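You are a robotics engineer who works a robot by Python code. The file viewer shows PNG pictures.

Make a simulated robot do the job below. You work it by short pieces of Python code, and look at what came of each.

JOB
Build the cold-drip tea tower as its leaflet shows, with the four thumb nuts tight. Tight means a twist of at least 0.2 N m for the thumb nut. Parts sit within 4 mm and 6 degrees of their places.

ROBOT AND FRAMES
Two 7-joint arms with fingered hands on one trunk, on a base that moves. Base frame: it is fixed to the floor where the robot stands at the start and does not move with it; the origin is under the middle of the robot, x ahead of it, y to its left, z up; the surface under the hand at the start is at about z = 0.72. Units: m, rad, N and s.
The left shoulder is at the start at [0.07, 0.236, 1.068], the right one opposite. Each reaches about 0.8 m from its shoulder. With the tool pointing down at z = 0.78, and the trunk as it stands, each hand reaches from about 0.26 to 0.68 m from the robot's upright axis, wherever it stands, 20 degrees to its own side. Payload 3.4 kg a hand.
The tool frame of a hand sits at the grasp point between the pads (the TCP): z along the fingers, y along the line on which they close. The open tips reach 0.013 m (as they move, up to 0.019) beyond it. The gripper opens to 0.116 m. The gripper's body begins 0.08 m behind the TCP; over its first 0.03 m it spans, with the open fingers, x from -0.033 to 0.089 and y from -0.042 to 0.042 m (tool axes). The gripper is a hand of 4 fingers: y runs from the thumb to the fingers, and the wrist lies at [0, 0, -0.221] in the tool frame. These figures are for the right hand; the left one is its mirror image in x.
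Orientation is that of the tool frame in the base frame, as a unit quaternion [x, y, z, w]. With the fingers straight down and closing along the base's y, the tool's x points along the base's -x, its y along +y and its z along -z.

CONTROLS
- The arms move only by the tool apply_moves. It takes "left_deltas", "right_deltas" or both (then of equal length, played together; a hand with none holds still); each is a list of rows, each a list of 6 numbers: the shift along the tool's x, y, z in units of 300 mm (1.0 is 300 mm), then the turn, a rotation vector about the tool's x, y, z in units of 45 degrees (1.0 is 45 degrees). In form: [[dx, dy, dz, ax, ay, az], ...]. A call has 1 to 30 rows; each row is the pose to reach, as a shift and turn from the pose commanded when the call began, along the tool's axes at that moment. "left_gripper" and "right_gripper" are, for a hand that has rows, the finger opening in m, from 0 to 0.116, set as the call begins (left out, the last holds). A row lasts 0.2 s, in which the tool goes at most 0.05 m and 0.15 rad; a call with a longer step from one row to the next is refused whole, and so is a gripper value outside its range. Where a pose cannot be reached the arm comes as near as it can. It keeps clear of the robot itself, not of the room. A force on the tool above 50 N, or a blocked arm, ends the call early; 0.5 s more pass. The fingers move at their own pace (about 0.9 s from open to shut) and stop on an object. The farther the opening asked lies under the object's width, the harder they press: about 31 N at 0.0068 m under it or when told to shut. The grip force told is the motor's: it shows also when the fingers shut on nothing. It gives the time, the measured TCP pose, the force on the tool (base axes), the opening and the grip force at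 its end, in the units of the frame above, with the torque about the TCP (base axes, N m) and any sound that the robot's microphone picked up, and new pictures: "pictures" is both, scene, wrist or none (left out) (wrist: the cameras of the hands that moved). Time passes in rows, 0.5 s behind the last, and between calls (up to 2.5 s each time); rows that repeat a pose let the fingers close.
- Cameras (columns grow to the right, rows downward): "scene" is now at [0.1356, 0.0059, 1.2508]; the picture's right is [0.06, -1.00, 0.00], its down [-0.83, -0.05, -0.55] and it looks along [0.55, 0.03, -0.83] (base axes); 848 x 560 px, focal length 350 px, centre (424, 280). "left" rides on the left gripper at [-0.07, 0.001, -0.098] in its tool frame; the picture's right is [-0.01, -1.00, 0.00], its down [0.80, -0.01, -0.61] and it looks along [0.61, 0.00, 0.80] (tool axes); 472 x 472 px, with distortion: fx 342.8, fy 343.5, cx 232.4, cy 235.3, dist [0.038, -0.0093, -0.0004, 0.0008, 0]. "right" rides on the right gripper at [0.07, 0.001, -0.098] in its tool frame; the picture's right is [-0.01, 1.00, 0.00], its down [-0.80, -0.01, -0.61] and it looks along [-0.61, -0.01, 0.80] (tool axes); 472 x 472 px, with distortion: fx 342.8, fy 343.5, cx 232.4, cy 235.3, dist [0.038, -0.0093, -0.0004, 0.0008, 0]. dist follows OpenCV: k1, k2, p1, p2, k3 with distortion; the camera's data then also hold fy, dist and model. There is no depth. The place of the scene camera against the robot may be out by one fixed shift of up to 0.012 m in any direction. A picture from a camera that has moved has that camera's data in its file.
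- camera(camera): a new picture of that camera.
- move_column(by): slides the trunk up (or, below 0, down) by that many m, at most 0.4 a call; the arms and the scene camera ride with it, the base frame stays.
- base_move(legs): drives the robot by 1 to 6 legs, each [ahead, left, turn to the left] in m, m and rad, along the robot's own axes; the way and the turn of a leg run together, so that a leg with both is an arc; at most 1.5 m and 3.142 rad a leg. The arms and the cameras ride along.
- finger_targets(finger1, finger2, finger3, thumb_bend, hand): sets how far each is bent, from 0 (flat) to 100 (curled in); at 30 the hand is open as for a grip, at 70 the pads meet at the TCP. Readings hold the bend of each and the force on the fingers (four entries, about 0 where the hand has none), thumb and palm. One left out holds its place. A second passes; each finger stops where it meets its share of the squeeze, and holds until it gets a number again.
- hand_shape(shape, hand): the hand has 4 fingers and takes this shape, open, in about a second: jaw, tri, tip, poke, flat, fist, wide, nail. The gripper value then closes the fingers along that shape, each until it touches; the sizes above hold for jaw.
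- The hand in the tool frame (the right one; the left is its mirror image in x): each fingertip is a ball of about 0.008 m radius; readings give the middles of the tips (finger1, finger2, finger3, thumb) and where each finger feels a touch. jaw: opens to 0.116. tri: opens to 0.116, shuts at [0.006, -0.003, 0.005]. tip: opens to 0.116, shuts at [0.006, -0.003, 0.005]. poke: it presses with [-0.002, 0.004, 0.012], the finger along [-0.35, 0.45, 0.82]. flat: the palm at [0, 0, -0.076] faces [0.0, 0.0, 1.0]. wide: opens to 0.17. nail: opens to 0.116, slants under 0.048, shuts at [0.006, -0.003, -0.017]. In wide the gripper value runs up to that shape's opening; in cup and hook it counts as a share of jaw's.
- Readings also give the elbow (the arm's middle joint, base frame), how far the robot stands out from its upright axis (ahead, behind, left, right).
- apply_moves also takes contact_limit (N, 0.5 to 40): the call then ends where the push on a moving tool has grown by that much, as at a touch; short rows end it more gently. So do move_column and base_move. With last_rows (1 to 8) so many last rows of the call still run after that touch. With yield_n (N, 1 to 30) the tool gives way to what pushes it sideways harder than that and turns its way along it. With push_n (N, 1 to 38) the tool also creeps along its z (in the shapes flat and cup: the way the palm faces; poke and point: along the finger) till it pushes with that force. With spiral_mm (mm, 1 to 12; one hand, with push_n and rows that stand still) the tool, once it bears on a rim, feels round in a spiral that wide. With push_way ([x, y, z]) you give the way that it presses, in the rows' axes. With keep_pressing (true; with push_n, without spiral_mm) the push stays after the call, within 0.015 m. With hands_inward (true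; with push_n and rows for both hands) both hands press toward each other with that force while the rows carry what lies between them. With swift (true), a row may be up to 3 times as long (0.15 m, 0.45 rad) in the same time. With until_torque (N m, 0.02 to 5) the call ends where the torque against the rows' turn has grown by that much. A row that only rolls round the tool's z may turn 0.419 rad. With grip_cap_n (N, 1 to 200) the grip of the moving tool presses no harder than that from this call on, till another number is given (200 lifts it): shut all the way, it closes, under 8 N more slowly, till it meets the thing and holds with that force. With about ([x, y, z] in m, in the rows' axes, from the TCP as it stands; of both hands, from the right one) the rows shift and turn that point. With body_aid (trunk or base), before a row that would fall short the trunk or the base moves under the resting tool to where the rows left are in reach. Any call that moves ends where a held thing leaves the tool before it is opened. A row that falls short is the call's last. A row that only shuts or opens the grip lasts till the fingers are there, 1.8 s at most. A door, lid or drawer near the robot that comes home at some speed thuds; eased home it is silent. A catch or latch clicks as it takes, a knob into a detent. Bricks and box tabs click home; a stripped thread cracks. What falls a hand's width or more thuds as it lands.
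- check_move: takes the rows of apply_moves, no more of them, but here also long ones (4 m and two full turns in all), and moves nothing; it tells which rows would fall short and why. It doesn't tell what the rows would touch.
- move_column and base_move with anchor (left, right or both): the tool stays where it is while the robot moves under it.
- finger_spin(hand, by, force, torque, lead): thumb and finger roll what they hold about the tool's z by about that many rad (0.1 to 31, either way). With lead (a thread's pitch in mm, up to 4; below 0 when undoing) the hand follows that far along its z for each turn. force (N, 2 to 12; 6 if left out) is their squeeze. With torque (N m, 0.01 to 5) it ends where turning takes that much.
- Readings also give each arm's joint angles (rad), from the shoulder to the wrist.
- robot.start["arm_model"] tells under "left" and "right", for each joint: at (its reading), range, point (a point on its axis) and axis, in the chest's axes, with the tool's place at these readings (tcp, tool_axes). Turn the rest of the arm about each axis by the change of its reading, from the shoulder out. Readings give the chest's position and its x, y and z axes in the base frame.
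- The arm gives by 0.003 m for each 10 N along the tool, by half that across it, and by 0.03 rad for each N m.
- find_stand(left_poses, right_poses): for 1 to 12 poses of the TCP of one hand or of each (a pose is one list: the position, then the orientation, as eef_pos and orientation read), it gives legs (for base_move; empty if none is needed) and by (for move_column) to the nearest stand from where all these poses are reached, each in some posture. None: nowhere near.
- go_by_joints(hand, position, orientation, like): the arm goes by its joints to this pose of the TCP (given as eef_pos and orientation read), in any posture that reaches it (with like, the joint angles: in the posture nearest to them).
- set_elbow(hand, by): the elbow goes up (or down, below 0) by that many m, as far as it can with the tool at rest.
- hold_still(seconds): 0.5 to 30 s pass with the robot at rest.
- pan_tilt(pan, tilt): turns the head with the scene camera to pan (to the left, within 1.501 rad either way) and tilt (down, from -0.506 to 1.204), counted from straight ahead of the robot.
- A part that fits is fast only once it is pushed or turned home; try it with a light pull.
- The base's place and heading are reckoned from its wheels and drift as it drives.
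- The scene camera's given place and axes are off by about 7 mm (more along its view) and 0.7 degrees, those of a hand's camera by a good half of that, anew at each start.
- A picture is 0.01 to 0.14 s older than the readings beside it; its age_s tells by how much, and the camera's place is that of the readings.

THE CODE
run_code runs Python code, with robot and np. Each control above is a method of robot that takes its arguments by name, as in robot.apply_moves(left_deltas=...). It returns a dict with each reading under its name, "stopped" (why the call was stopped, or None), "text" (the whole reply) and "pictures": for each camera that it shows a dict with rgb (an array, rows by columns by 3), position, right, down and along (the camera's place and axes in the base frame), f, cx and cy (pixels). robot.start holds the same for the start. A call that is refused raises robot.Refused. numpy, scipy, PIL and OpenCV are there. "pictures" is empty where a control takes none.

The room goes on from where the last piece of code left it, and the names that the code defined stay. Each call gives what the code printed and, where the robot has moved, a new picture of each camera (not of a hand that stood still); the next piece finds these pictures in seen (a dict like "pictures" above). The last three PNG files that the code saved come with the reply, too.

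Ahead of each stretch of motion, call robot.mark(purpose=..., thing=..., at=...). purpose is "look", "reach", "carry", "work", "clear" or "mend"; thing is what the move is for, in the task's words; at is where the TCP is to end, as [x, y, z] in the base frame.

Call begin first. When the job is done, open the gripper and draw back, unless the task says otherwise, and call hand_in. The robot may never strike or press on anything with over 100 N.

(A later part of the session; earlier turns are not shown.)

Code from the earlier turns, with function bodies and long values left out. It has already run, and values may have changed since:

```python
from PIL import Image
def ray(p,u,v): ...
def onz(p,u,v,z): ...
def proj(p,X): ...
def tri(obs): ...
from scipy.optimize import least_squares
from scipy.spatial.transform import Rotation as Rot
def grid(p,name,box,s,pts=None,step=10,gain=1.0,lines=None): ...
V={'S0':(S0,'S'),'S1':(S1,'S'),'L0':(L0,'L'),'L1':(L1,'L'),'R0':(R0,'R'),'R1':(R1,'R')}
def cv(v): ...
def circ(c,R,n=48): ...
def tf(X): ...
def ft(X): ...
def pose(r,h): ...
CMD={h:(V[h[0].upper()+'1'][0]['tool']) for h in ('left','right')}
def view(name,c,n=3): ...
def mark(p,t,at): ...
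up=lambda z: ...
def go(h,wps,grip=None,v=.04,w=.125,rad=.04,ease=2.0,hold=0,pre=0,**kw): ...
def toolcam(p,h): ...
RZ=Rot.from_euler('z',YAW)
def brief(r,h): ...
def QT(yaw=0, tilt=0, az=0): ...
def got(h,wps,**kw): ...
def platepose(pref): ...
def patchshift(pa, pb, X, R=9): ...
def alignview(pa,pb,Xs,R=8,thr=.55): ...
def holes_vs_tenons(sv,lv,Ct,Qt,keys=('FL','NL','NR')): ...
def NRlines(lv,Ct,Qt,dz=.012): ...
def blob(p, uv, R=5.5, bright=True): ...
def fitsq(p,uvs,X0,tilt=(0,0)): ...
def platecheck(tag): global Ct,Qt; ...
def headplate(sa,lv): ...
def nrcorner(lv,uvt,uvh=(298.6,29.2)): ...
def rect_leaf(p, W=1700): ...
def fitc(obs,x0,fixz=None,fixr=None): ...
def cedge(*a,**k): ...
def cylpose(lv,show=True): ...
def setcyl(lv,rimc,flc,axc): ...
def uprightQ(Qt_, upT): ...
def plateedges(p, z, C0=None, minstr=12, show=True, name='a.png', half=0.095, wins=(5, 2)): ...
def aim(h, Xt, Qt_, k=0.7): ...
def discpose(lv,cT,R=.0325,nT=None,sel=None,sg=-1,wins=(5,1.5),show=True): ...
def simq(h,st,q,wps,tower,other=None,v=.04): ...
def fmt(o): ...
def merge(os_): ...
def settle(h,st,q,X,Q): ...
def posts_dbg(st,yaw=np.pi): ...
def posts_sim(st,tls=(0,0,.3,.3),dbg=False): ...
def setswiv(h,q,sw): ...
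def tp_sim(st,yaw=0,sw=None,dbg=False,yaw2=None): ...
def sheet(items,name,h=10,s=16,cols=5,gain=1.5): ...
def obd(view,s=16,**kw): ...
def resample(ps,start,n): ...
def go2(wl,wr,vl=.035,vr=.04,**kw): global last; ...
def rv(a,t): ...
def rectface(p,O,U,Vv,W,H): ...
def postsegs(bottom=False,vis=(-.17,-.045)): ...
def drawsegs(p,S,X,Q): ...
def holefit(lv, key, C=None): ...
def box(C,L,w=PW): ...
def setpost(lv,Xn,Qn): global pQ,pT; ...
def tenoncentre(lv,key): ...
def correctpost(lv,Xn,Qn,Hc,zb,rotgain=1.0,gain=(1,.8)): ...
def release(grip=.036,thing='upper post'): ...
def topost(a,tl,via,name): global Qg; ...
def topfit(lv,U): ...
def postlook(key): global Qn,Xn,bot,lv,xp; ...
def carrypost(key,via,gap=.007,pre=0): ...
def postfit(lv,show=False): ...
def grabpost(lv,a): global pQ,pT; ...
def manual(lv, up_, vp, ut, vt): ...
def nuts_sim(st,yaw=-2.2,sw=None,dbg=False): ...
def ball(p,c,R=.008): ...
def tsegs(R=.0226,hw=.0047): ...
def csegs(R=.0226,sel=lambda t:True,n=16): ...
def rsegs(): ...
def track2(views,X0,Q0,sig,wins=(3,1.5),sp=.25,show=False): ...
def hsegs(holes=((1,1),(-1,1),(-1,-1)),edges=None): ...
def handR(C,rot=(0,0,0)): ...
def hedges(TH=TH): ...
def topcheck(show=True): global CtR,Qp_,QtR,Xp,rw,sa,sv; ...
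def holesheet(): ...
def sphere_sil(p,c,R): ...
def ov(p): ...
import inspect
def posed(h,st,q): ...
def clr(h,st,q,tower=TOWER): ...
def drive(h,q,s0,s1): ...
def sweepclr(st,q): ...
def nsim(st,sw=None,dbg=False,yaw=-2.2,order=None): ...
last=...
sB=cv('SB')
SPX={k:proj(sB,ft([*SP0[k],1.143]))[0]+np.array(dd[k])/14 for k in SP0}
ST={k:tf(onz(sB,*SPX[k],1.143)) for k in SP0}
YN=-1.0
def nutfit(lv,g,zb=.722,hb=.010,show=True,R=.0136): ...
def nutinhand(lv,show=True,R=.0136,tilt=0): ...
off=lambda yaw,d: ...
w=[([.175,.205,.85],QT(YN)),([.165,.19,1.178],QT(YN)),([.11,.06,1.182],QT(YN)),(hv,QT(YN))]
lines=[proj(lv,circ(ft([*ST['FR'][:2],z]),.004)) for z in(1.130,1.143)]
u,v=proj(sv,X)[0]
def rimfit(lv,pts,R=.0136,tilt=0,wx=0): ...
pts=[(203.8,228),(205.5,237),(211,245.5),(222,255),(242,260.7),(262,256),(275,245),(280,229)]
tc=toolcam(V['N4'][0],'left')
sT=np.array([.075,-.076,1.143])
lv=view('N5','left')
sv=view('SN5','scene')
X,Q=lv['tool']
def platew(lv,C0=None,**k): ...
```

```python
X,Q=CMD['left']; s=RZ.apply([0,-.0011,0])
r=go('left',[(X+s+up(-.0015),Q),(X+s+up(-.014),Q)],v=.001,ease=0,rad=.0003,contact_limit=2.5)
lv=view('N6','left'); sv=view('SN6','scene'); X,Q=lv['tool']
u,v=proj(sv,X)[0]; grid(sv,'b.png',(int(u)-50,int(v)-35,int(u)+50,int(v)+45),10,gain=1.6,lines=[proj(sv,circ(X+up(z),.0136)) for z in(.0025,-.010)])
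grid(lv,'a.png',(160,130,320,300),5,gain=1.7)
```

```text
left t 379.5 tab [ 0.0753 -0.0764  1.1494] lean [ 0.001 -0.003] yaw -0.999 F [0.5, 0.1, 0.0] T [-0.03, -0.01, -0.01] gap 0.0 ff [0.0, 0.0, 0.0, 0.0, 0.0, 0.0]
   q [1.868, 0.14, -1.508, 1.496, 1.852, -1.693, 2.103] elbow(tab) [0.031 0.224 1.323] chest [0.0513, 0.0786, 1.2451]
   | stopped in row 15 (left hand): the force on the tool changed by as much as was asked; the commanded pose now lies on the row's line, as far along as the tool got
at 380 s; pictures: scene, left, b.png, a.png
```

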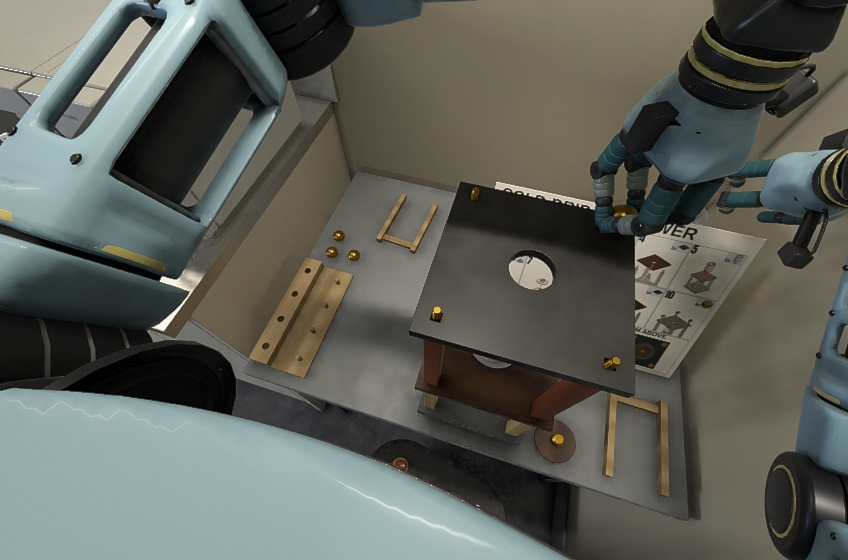

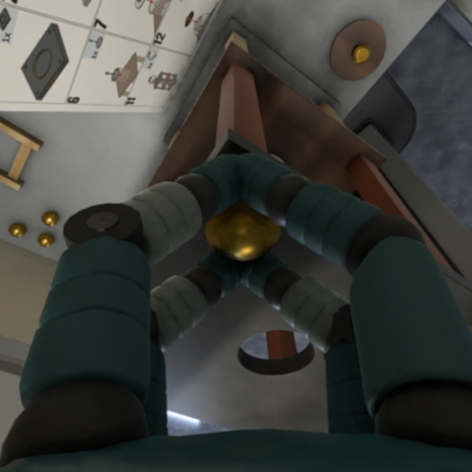

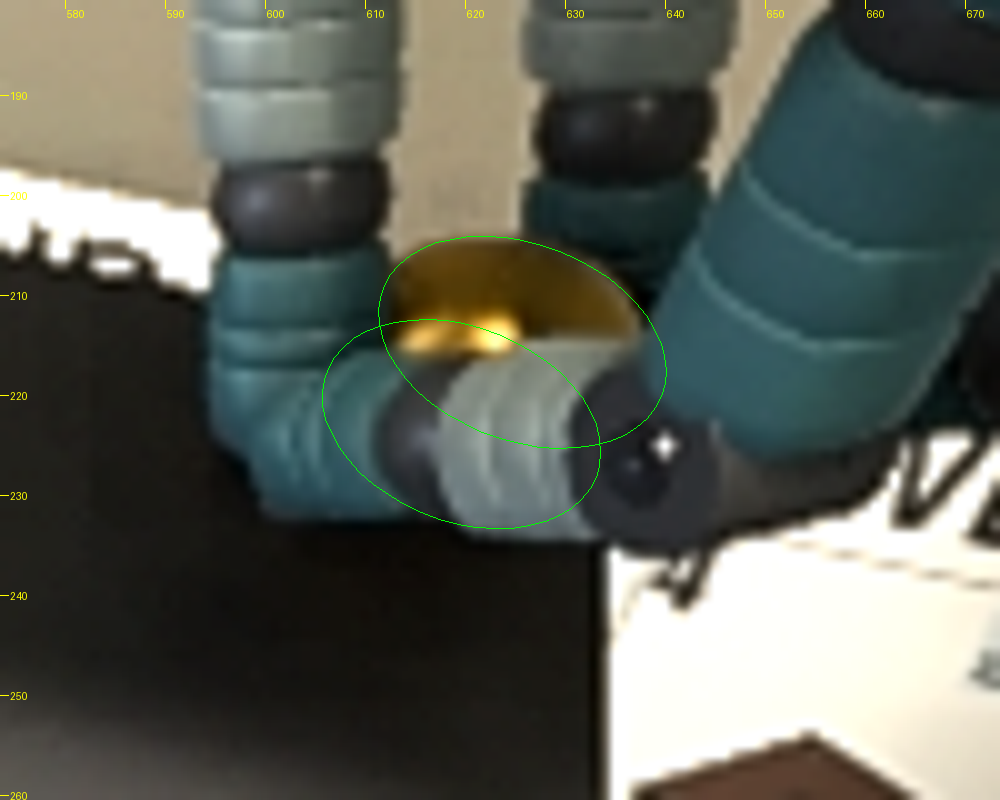

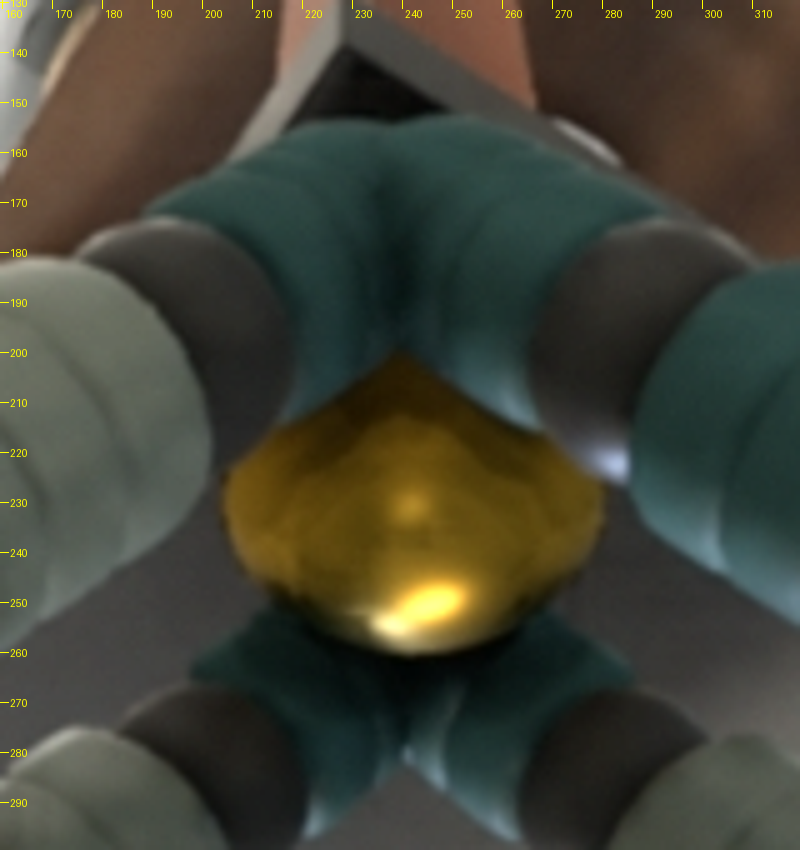

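```python
def roll(ang,step=.38,dz=0,d=(0,0),pre=0,post=0,grip=None,ease=1.0,show=True,**kw):
    """turn about the tool z (clockwise from above for ang>0), sinking by dz"""
    global last
    X0,Q0=CMD['left']; n=max(1,int(np.ceil(abs(ang)/step+ease)))
    k=np.arange(n)+.5; sp=np.minimum(1,np.minimum(k,n-k)/max(ease,1e-6)+.1); u=np.cumsum(sp)/sp.sum()
    u=np.concatenate([np.zeros(pre),u,np.ones(post)]); sh=Q0.inv().apply(RZ.apply([d[0],d[1],0]))
    R_=[[float(t*sh[0]/.3),float(t*sh[1]/.3),float(t*dz/.3),0.,0.,float(t*ang/(np.pi/4))] for t in u]
    a={'left_deltas':R_}
    if grip is not None: a['left_gripper']=float(grip)
    q7=last['left_joint angles'][6]; z0=last['left_eef_pos'][2]
    last=r=robot.apply_moves(**a,**kw); X,Q=pose(r,'left')
    Xc=X0+Q0.apply([sh[0],sh[1],dz]); Qc=Q0*Rot.from_rotvec([0,0,ang])
    if r['stopped']: CMD['left']=(X,Q)
    elif 'push_n' in kw: CMD['left']=(np.array([Xc[0],Xc[1],X[2]]),Qc)
    else: CMD['left']=(Xc,Qc)
    if show:
        brief(r,'left'); print('   turned %.2f sank %.4f'%(q7-r['left_joint angles'][6],z0-X[2]),'meanF',r.get('left_mean force'))
    return r
mark('work','thumb nut',ft(sT+up(-.002)))
r=roll(4.8,step=.3,push_n=2,until_torque=.1,post=2)
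```

```text
left t 383.6 tab [ 0.0751 -0.0762  1.1467] lean [-0.003  0.001] yaw 0.479 F [-0.4, -0.5, 0.3] T [-0.01, -0.02, 0.02] gap 0.0 ff [0.0, 0.1, 0.0, 0.0, 0.1, 0.0]
   q [1.623, 0.093, -1.237, 1.494, 1.599, -1.911, -2.669] elbow(tab) [0.042 0.21  1.27 ] chest [0.0511, 0.0785, 1.2451]
   turned 4.77 sank 0.0027 meanF [-0.15, -0.09, 1.02]
at 384 s; pictures: scene, left
```

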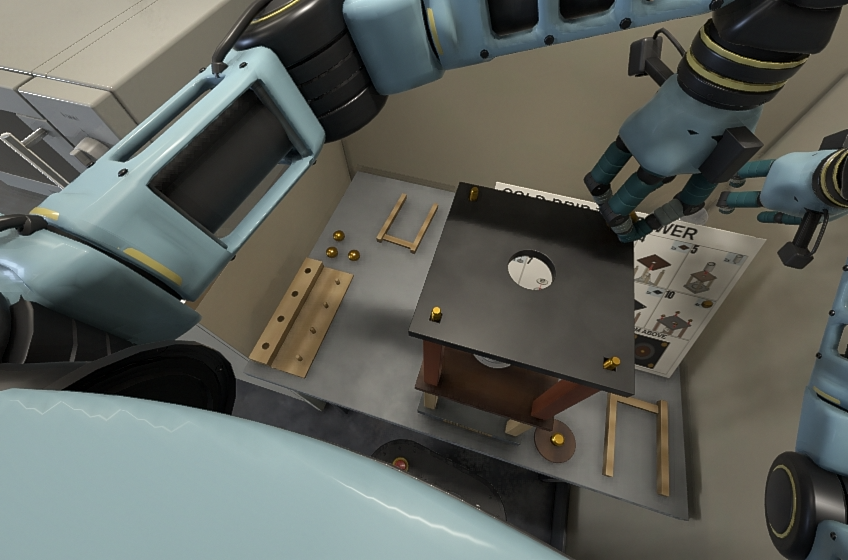

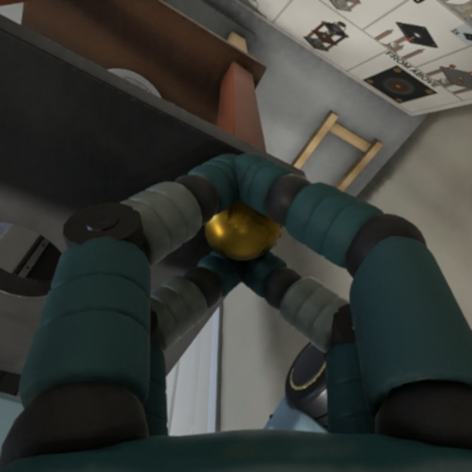

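```python
lv=view('N7','left'); a7=lv['rgb']
r=roll(-5.45,step=.41,pre=2,grip=.018)
lv=view('N8','left'); X,Q=lv['tool']
def nuton(lv,c0_,R=.0136,show=True):
    # height of the nut's top rim, its axis known
    X,Q=lv['tool']; u,v=proj(lv,ft([*c0_[:2],X[2]]))[0]
    lines=[proj(lv,circ(ft([*c0_[:2],z]),R)) for z in c0_[2]]
    grid(lv,'a.png',(int(u)-70,int(v)-80,int(u)+70,int(v)+60),7,gain=1.8,lines=lines)
nuton(lv,(sT[0],sT[1],(1.149,1.1365)))
```

```text
left t 388.3 tab [ 0.0757 -0.0767  1.1476] lean [-0.    -0.002] yaw -0.348 F [0.4, -0.4, 0.2] T [0.01, -0.04, -0.03] gap 0.0185 ff [0.0, 0.1, 0.0, 0.0, 0.0, 0.0]
   q [2.128, 0.119, -1.808, 1.497, 2.133, -1.466, 2.653] elbow(tab) [0.007 0.223 1.387] chest [0.0502, 0.0783, 1.2467]
   turned -5.32 sank -0.0009 meanF None
at 388 s; pictures: scene, left, a.png
```

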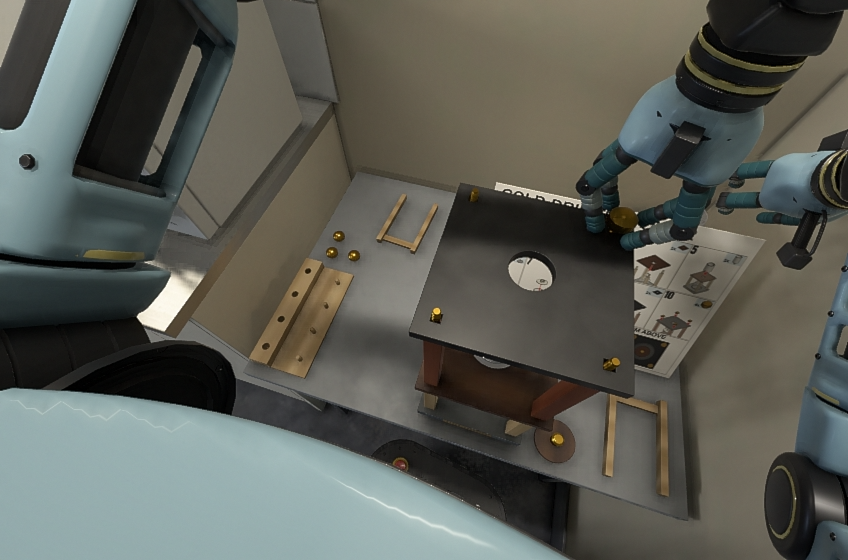

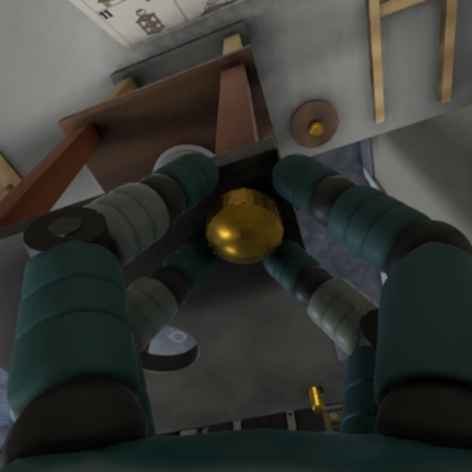

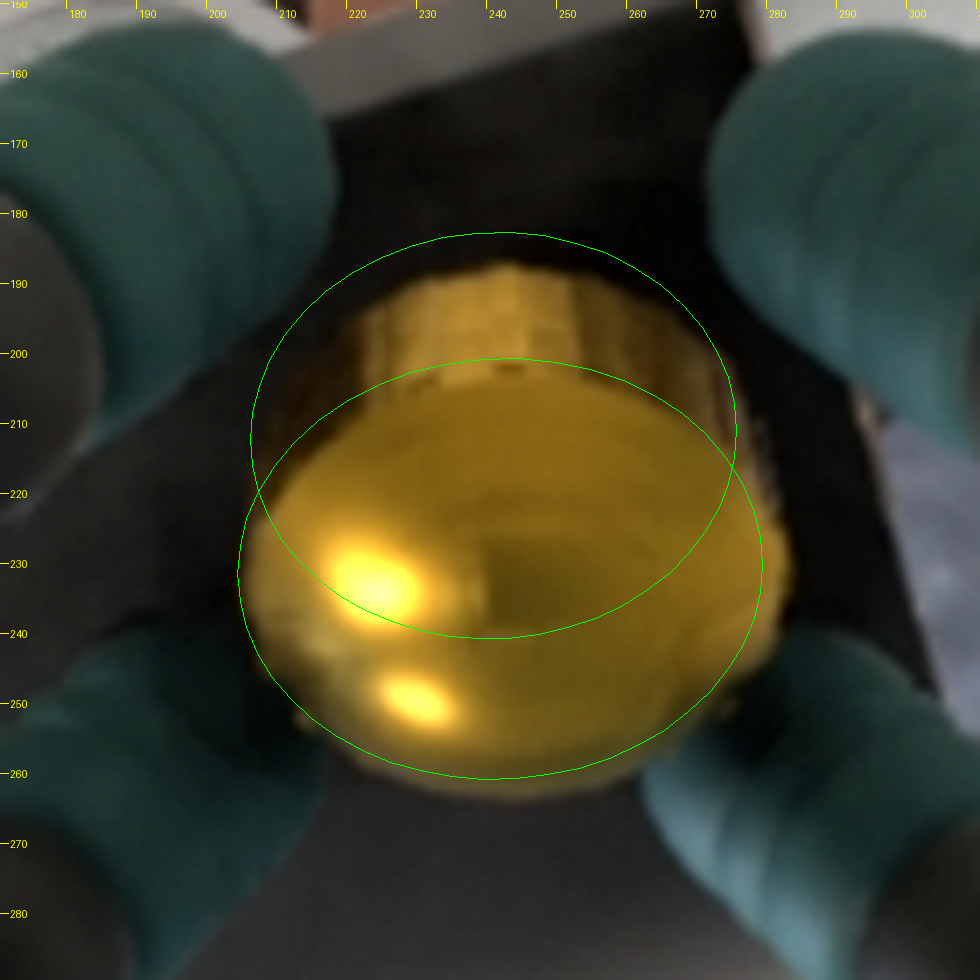

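```python
sv=view('SN8','scene')
def nutcyl(views,x0,R=.0137,H=.011,wins=(4,1.5),show=True):
    # joint fit of the nut's axis and top rim height; far half of the top rim, near half of the bottom rim
    x=np.array(x0,float)
    for w in wins:
        obs=[]
        for p,ww in views:
            cam=tf(p['position']); az=np.arctan2(cam[1]-x[1],cam[0]-x[0])
            for dz,sel in((0,lambda t:np.cos(t-az)<.1),(-H,lambda t:np.cos(t-az)>.5)):
                for e in cedge(p,ft(x+up(dz)),R,max(1.5,w*ww),-1,n=28,sel=sel): obs.append((p,e,dz))
        def res(x): return np.array([np.linalg.norm(tf(onz(p,*e,x[2]+dz))[:2]-x[:2])-R for p,e,dz in obs])*1e3
        s=least_squares(res,x,x_scale=1e-3,loss='cauchy',f_scale=.25); x=s.x
    print('nut top',x.round(4),'inl',int((np.abs(s.fun)<.5).sum()),len(obs))
    if show:
        ims=[]
        for p,ww in views:
            u,v=proj(p,ft(x+up(-H/2)))[0]; h=60 if ww==1 else 24
            grid(p,'/tmp/q.png',(int(u)-h,int(v)-h,int(u)+h,int(v)+h),300/h,gain=1.8,lines=[proj(p,circ(ft(x+up(dz)),R)) for dz in(0,-H)],pts=[e for q,e,_ in obs if q is p]); ims.append(np.array(Image.open('/tmp/q.png'))[:600,:600])
        Image.fromarray(np.hstack(ims)).save('a.png')
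    return x
xn=nutcyl([(lv,1),(sv,.6)],[.075,-.076,1.150])
print(plateedges(sv,1.130,[-.0004,-.0004,.0043],show=False))
```

```text
nut top [ 0.0749 -0.0761  1.1505] inl 24 44
plate [-0.0001 -0.0006  0.006  -0.    ] good per side [12, 14, 14, 10] of 53
[-0.0001 -0.0006  0.006  -0.    ]
at 388 s; pictures: q.png, a.png
```

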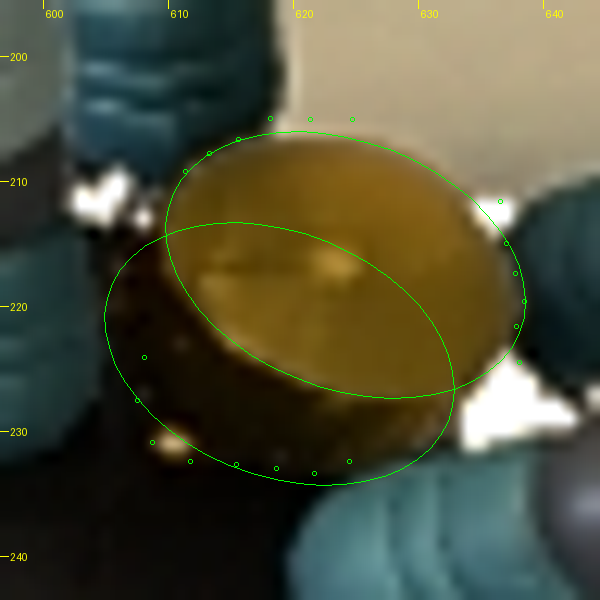

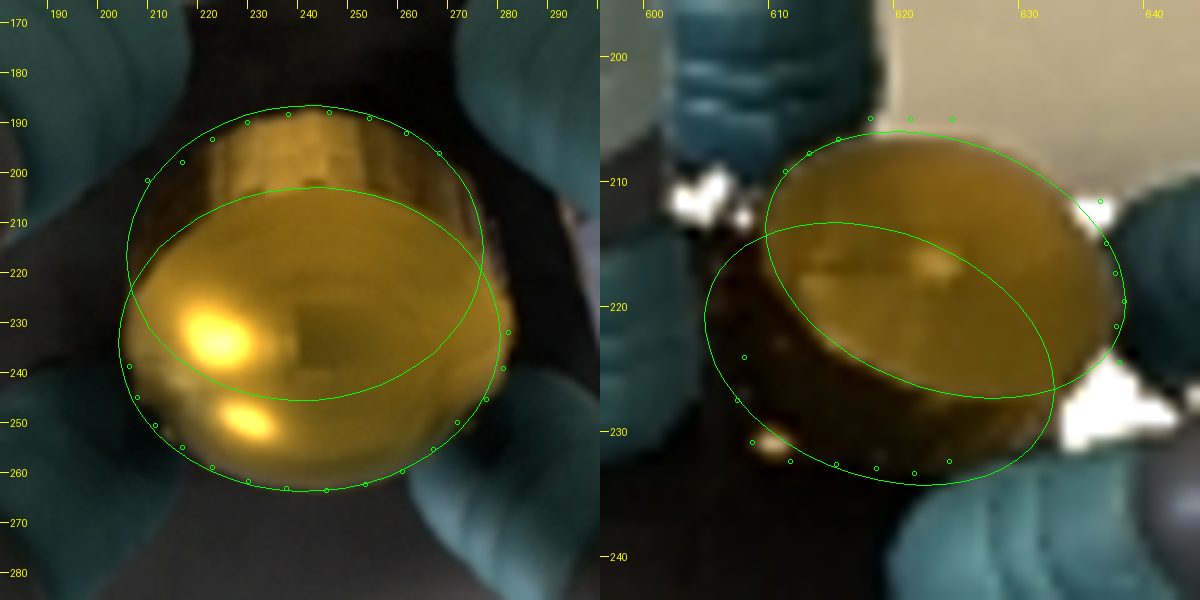

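```python
r=roll(5.45,step=.41,pre=3,grip=0.0,push_n=1.5,until_torque=.15)
if not r['stopped']:
    r=roll(-5.45,step=.41,pre=2,grip=.018)
    lv=view('N9','left'); sv=view('SN9','scene'); xn2=nutcyl([(lv,1),(sv,.6)],xn+up(-.0015))
```

```text
left t 394.4 tab [ 0.0741 -0.0755  1.1446] lean [-0.005  0.003] yaw 0.487 F [-0.6, -0.8, 1.6] T [0.03, -0.02, 0.06] gap 0.0001 ff [0.1, 0.0, 0.1, 0.1, 0.1, 0.0]
   q [1.663, 0.106, -1.297, 1.496, 1.646, -1.862, -2.667] elbow(tab) [0.042 0.215 1.281] chest [0.0498, 0.0783, 1.2467]
   turned 5.32 sank 0.0030 meanF None
left t 399.1 tab [ 0.0784 -0.0766  1.1477] lean [-0.001 -0.01 ] yaw -0.354 F [8.4, -3.8, 9.7] T [-0.31, 0.2, -0.38] gap 0.0192 ff [0.0, 16.2, 14.0, 0.0, 0.0, 0.0]
   q [2.016, 0.141, -1.677, 1.496, 2.011, -1.557, 2.693] elbow(tab) [0.02  0.227 1.362] chest [0.0526, 0.0787, 1.2449]
   | left_touch: [-, [0.0231, 0.021, 0.0137], [0.0217, -0.0198, 0.0141], -]
   turned -5.36 sank -0.0031 meanF None
nut top [ 0.0733 -0.0773  1.1492] inl 20 43
at 399 s; pictures: scene, q.png, a.png
```

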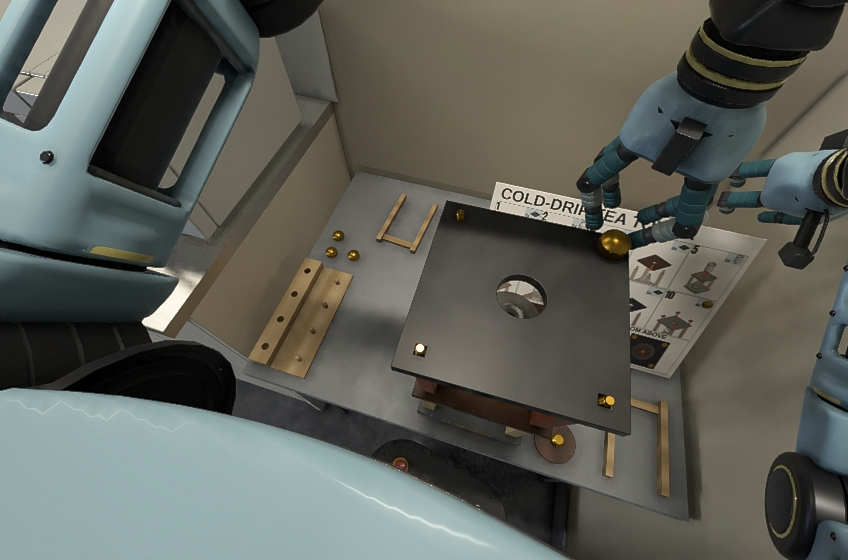

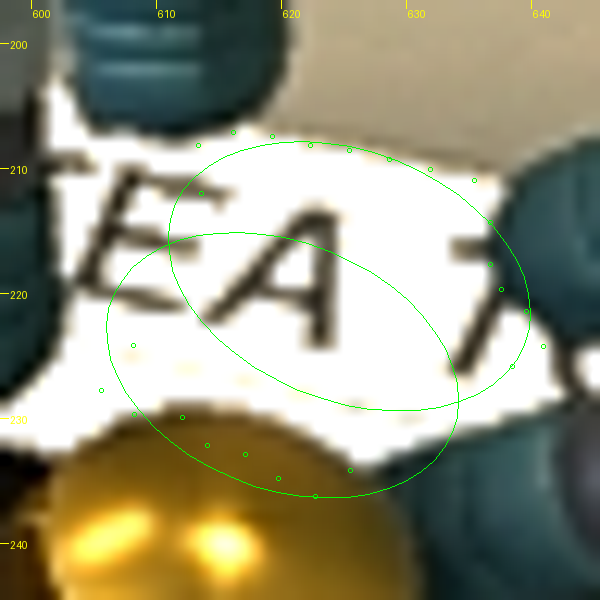

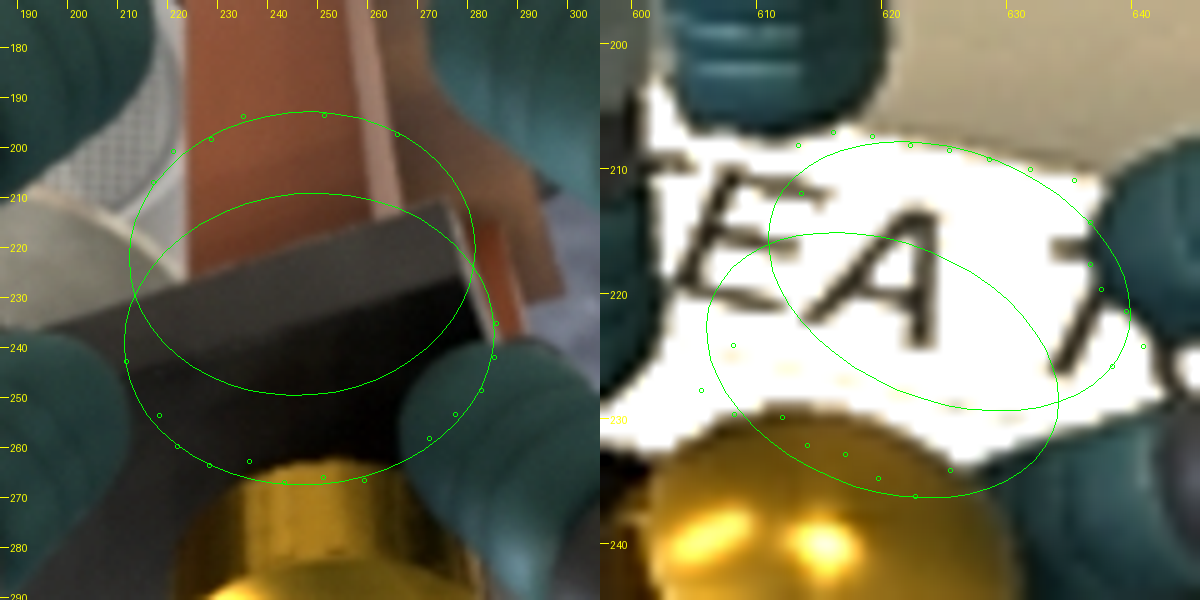

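```python
print(last['text'])
grid(sv,'a.png',(370,160,700,480),4,gain=1.5,step=20)
grid(lv,'b.png',(0,0,472,472),2.4,gain=1.7,step=20)
rv_=view('R9','right'); grid(cv('SN8'),'c.png',(370,160,700,480),4,gain=1.5,step=20)
```

```text
clock: 399.1
left_eef_pos: [0.44, -0.0825, 1.1477]
left_orientation: [0.244, 0.97, -0.005, 0.0]
left_wrist_force: [8.4, -3.8, 9.7]
left_ft_torque: [-0.31, 0.2, -0.38]
left_finger_gap: 0.0192
left_grip_force: 0.0
left_shape: jaw
left_bend: [64.0, 62.0, 63.0, 63.0]
left_finger forces: [0.0, 16.2, 14.0, 0.0, 0.0, 0.0]
left_fingertips: [[-0.0192, 0.0167, 0.005], [0.0191, 0.0196, 0.0056], [0.0191, -0.0187, 0.0045], [-0.0194, -0.0176, 0.0041]]
left_touch: [-, [0.0231, 0.021, 0.0137], [0.0217, -0.0198, 0.0141], -]
left_joint angles: [2.016, 0.141, -1.677, 1.496, 2.011, -1.557, 2.693]
left_elbow: [0.4238, 0.2263, 1.362]
right_eef_pos: [0.5791, -0.3086, 1.0642]
right_orientation: [0.092, 0.943, -0.044, 0.316]
right_wrist_force: [-0.1, -0.1, 1.0]
right_ft_torque: [0.0, -0.02, 0.02]
right_finger_gap: 0.0303
right_grip_force: 0.0
right_shape: jaw
right_bend: [60.0, 60.0, 60.0, 60.0]
right_finger forces: [0.1, 0.0, 0.0, 0.1, 0.0, 0.0]
right_fingertips: [[0.0186, 0.023, 0.004], [-0.019, 0.0229, 0.0045], [-0.0195, -0.0233, 0.0053], [0.0187, -0.023, 0.0051]]
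right_joint angles: [0.668, 0.279, -0.239, 1.759, 0.309, -1.693, -1.368]
right_elbow: [0.2032, -0.2854, 1.0557]
left joints allow a turn about the tool's z of: [5.76, -0.349]
trunk travel left (down, up): [-0.752, 0.188]
robot x, y, heading: [0.0495, 0.0811, -0.289]
stands out: [0.654, 0.263, 0.304, 0.369]
chest position: [0.0526, 0.0787, 1.2449]
chest axes: [[0.9589, -0.2838, -0.0044], [0.2838, 0.9589, 0.0007], [0.004, -0.0019, 1.0]]
head pan, tilt: [0.452, 1.049]
at 399 s; pictures: a.png, b.png, c.png
```

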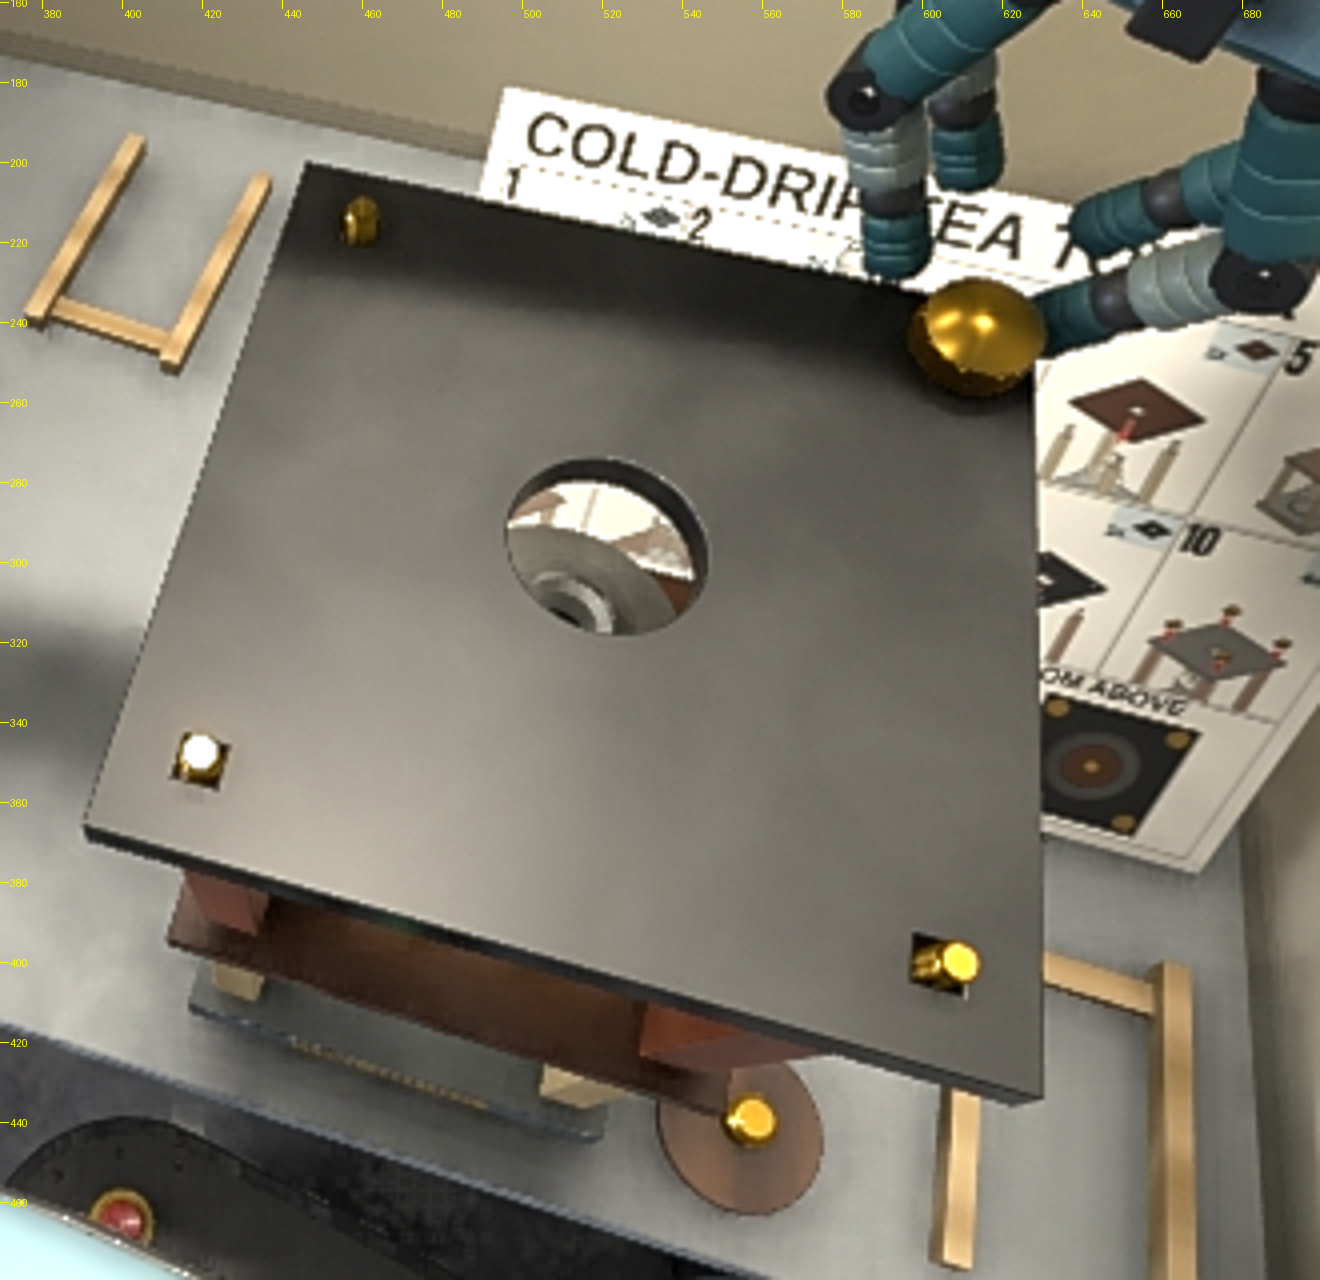

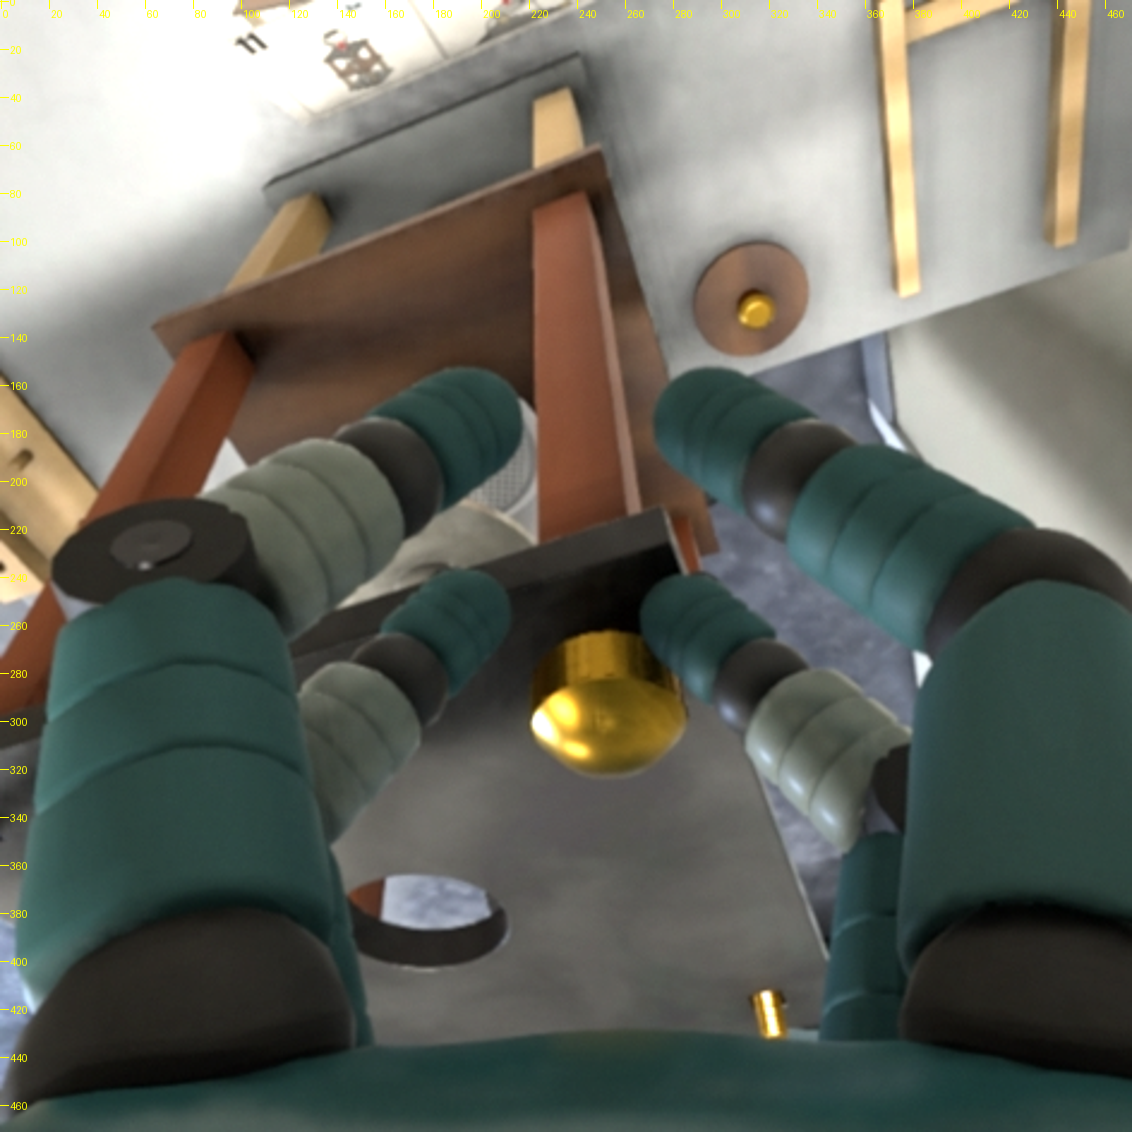

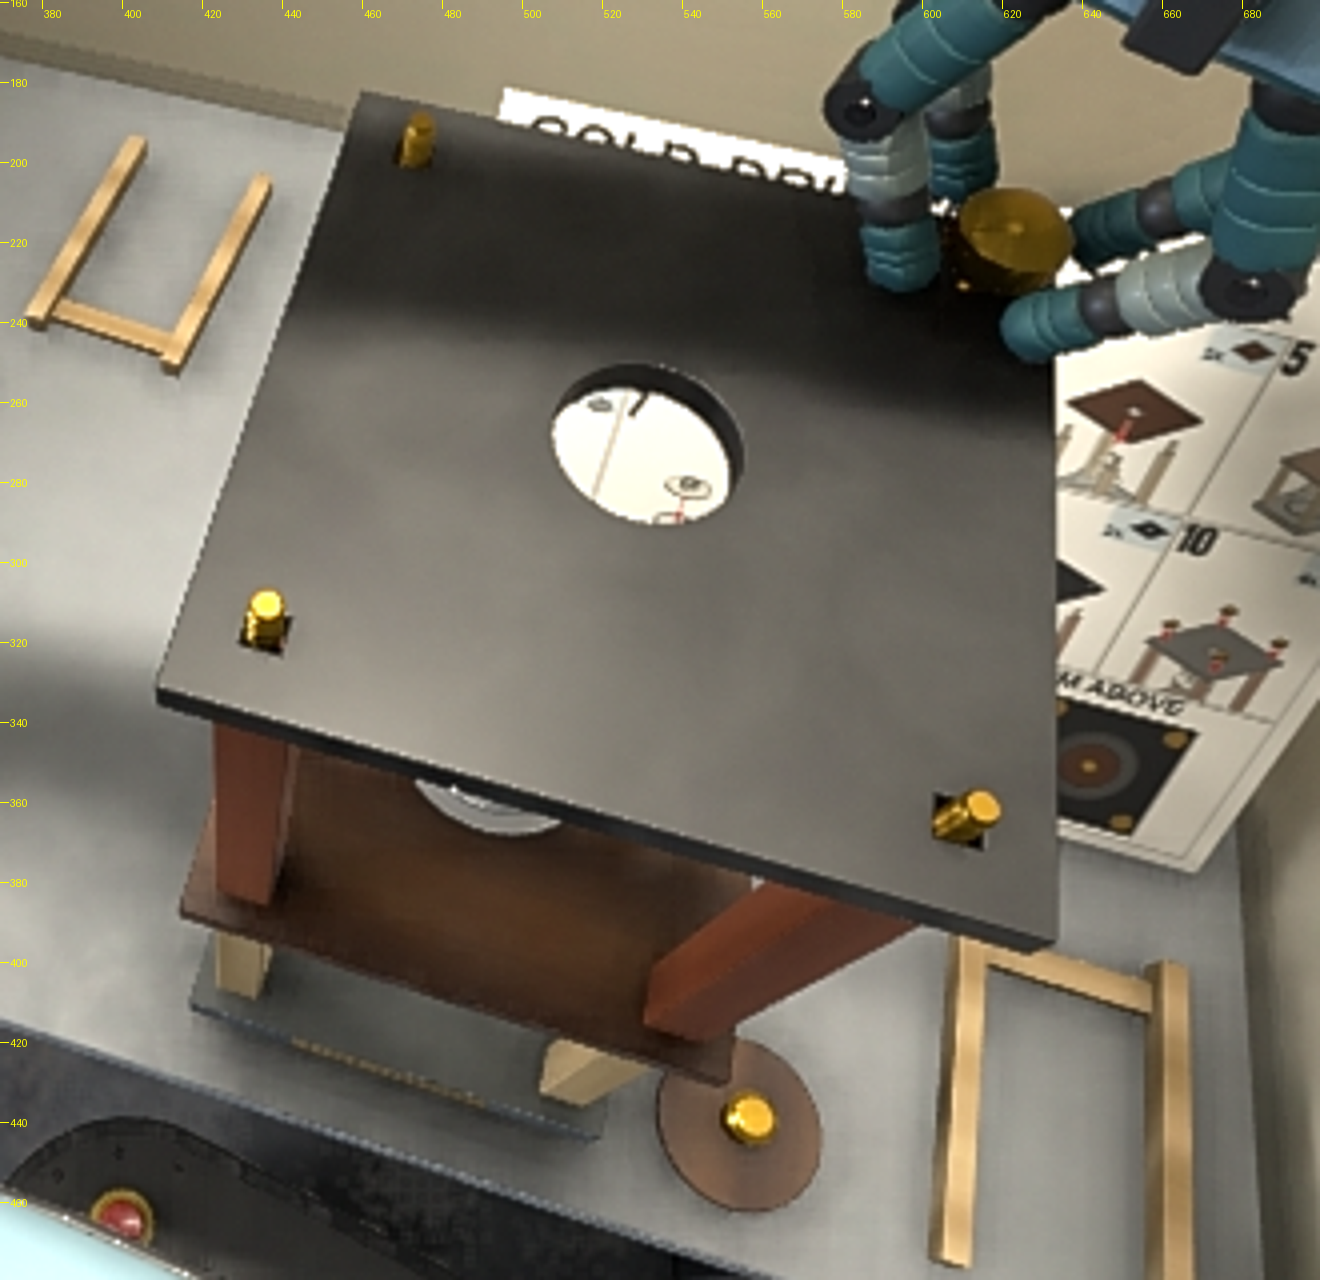

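```python
def platefit(obs,x0):
    def res(x):
        R_=Rot.from_rotvec(x[3:]); return np.concatenate([proj(p,ft(x[:3]+R_.apply(P)))[0]-uv for p,P,uv in obs])
    s=least_squares(res,x0,x_scale=1e-3,loss='soft_l1'); print(s.x.round(4),np.abs(s.fun).max().round(1)); return s.x
f4=lambda x,y:np.array([370+x/4-.5,160+y/4-.5]); f24=lambda x,y:np.array([x/2.4-.5,y/2.4-.5])
h_=.095
xt=platefit([(sv,[h_,h_,0],f4(306,161)),(sv,[-h_,h_,0],f4(84,824)),(sv,[-h_,-h_,0],f4(1044,1098)),(lv,[h_,-h_,0],f24(675,543)),(sv,[0,0,0],f4(606,545))],np.array([-.03,0,1.13,0,0,0.]))
s8=cv('SN8'); l8=cv('N8')
xt0=platefit([(s8,[h_,h_,0],f4(361,91)),(s8,[-h_,h_,0],f4(157,686)),(s8,[-h_,-h_,0],f4(1058,941)),(l8,[h_,-h_,0],np.array([278,149.5])),(s8,[0,0,0],f4(647,443))],np.array([0,0,1.13,0,0,0.]))
for nm,z in(('mid',.931),('base',.748)):
    for p,q,nn in((lv,l8,'L'),(sv,s8,'S')):
        print(nm,nn,[proj(p,ft([a*h_,b*h_,z]))[0].round(1) for a,b in((1,1),(1,-1),(-1,1),(-1,-1))])
im=np.hstack([l8['rgb'][0:170,40:300],lv['rgb'][0:170,40:300]]); grid(im,'a.png',(0,0,520,170),3.6,gain=1.7,step=20)
im=np.hstack([s8['rgb'][340:460,400:580],sv['rgb'][340:460,400:580]]); grid(im,'b.png',(0,0,360,120),5,gain=2,step=20)
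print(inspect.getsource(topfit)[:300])
```

```text
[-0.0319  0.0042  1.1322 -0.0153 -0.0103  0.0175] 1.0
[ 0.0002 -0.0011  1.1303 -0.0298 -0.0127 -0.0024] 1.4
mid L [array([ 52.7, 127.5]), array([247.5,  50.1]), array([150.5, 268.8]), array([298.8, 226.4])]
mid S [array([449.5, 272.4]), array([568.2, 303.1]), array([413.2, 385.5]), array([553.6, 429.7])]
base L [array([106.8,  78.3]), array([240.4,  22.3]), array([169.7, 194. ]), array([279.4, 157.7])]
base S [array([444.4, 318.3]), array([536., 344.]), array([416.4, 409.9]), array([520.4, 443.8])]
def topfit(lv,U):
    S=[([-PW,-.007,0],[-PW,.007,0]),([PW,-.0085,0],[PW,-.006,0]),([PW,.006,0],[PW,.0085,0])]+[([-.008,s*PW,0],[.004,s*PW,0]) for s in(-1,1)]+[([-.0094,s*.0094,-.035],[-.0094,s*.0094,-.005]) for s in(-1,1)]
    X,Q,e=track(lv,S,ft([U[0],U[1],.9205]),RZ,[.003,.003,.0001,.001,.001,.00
at 399 s; pictures: a.png, b.png
```

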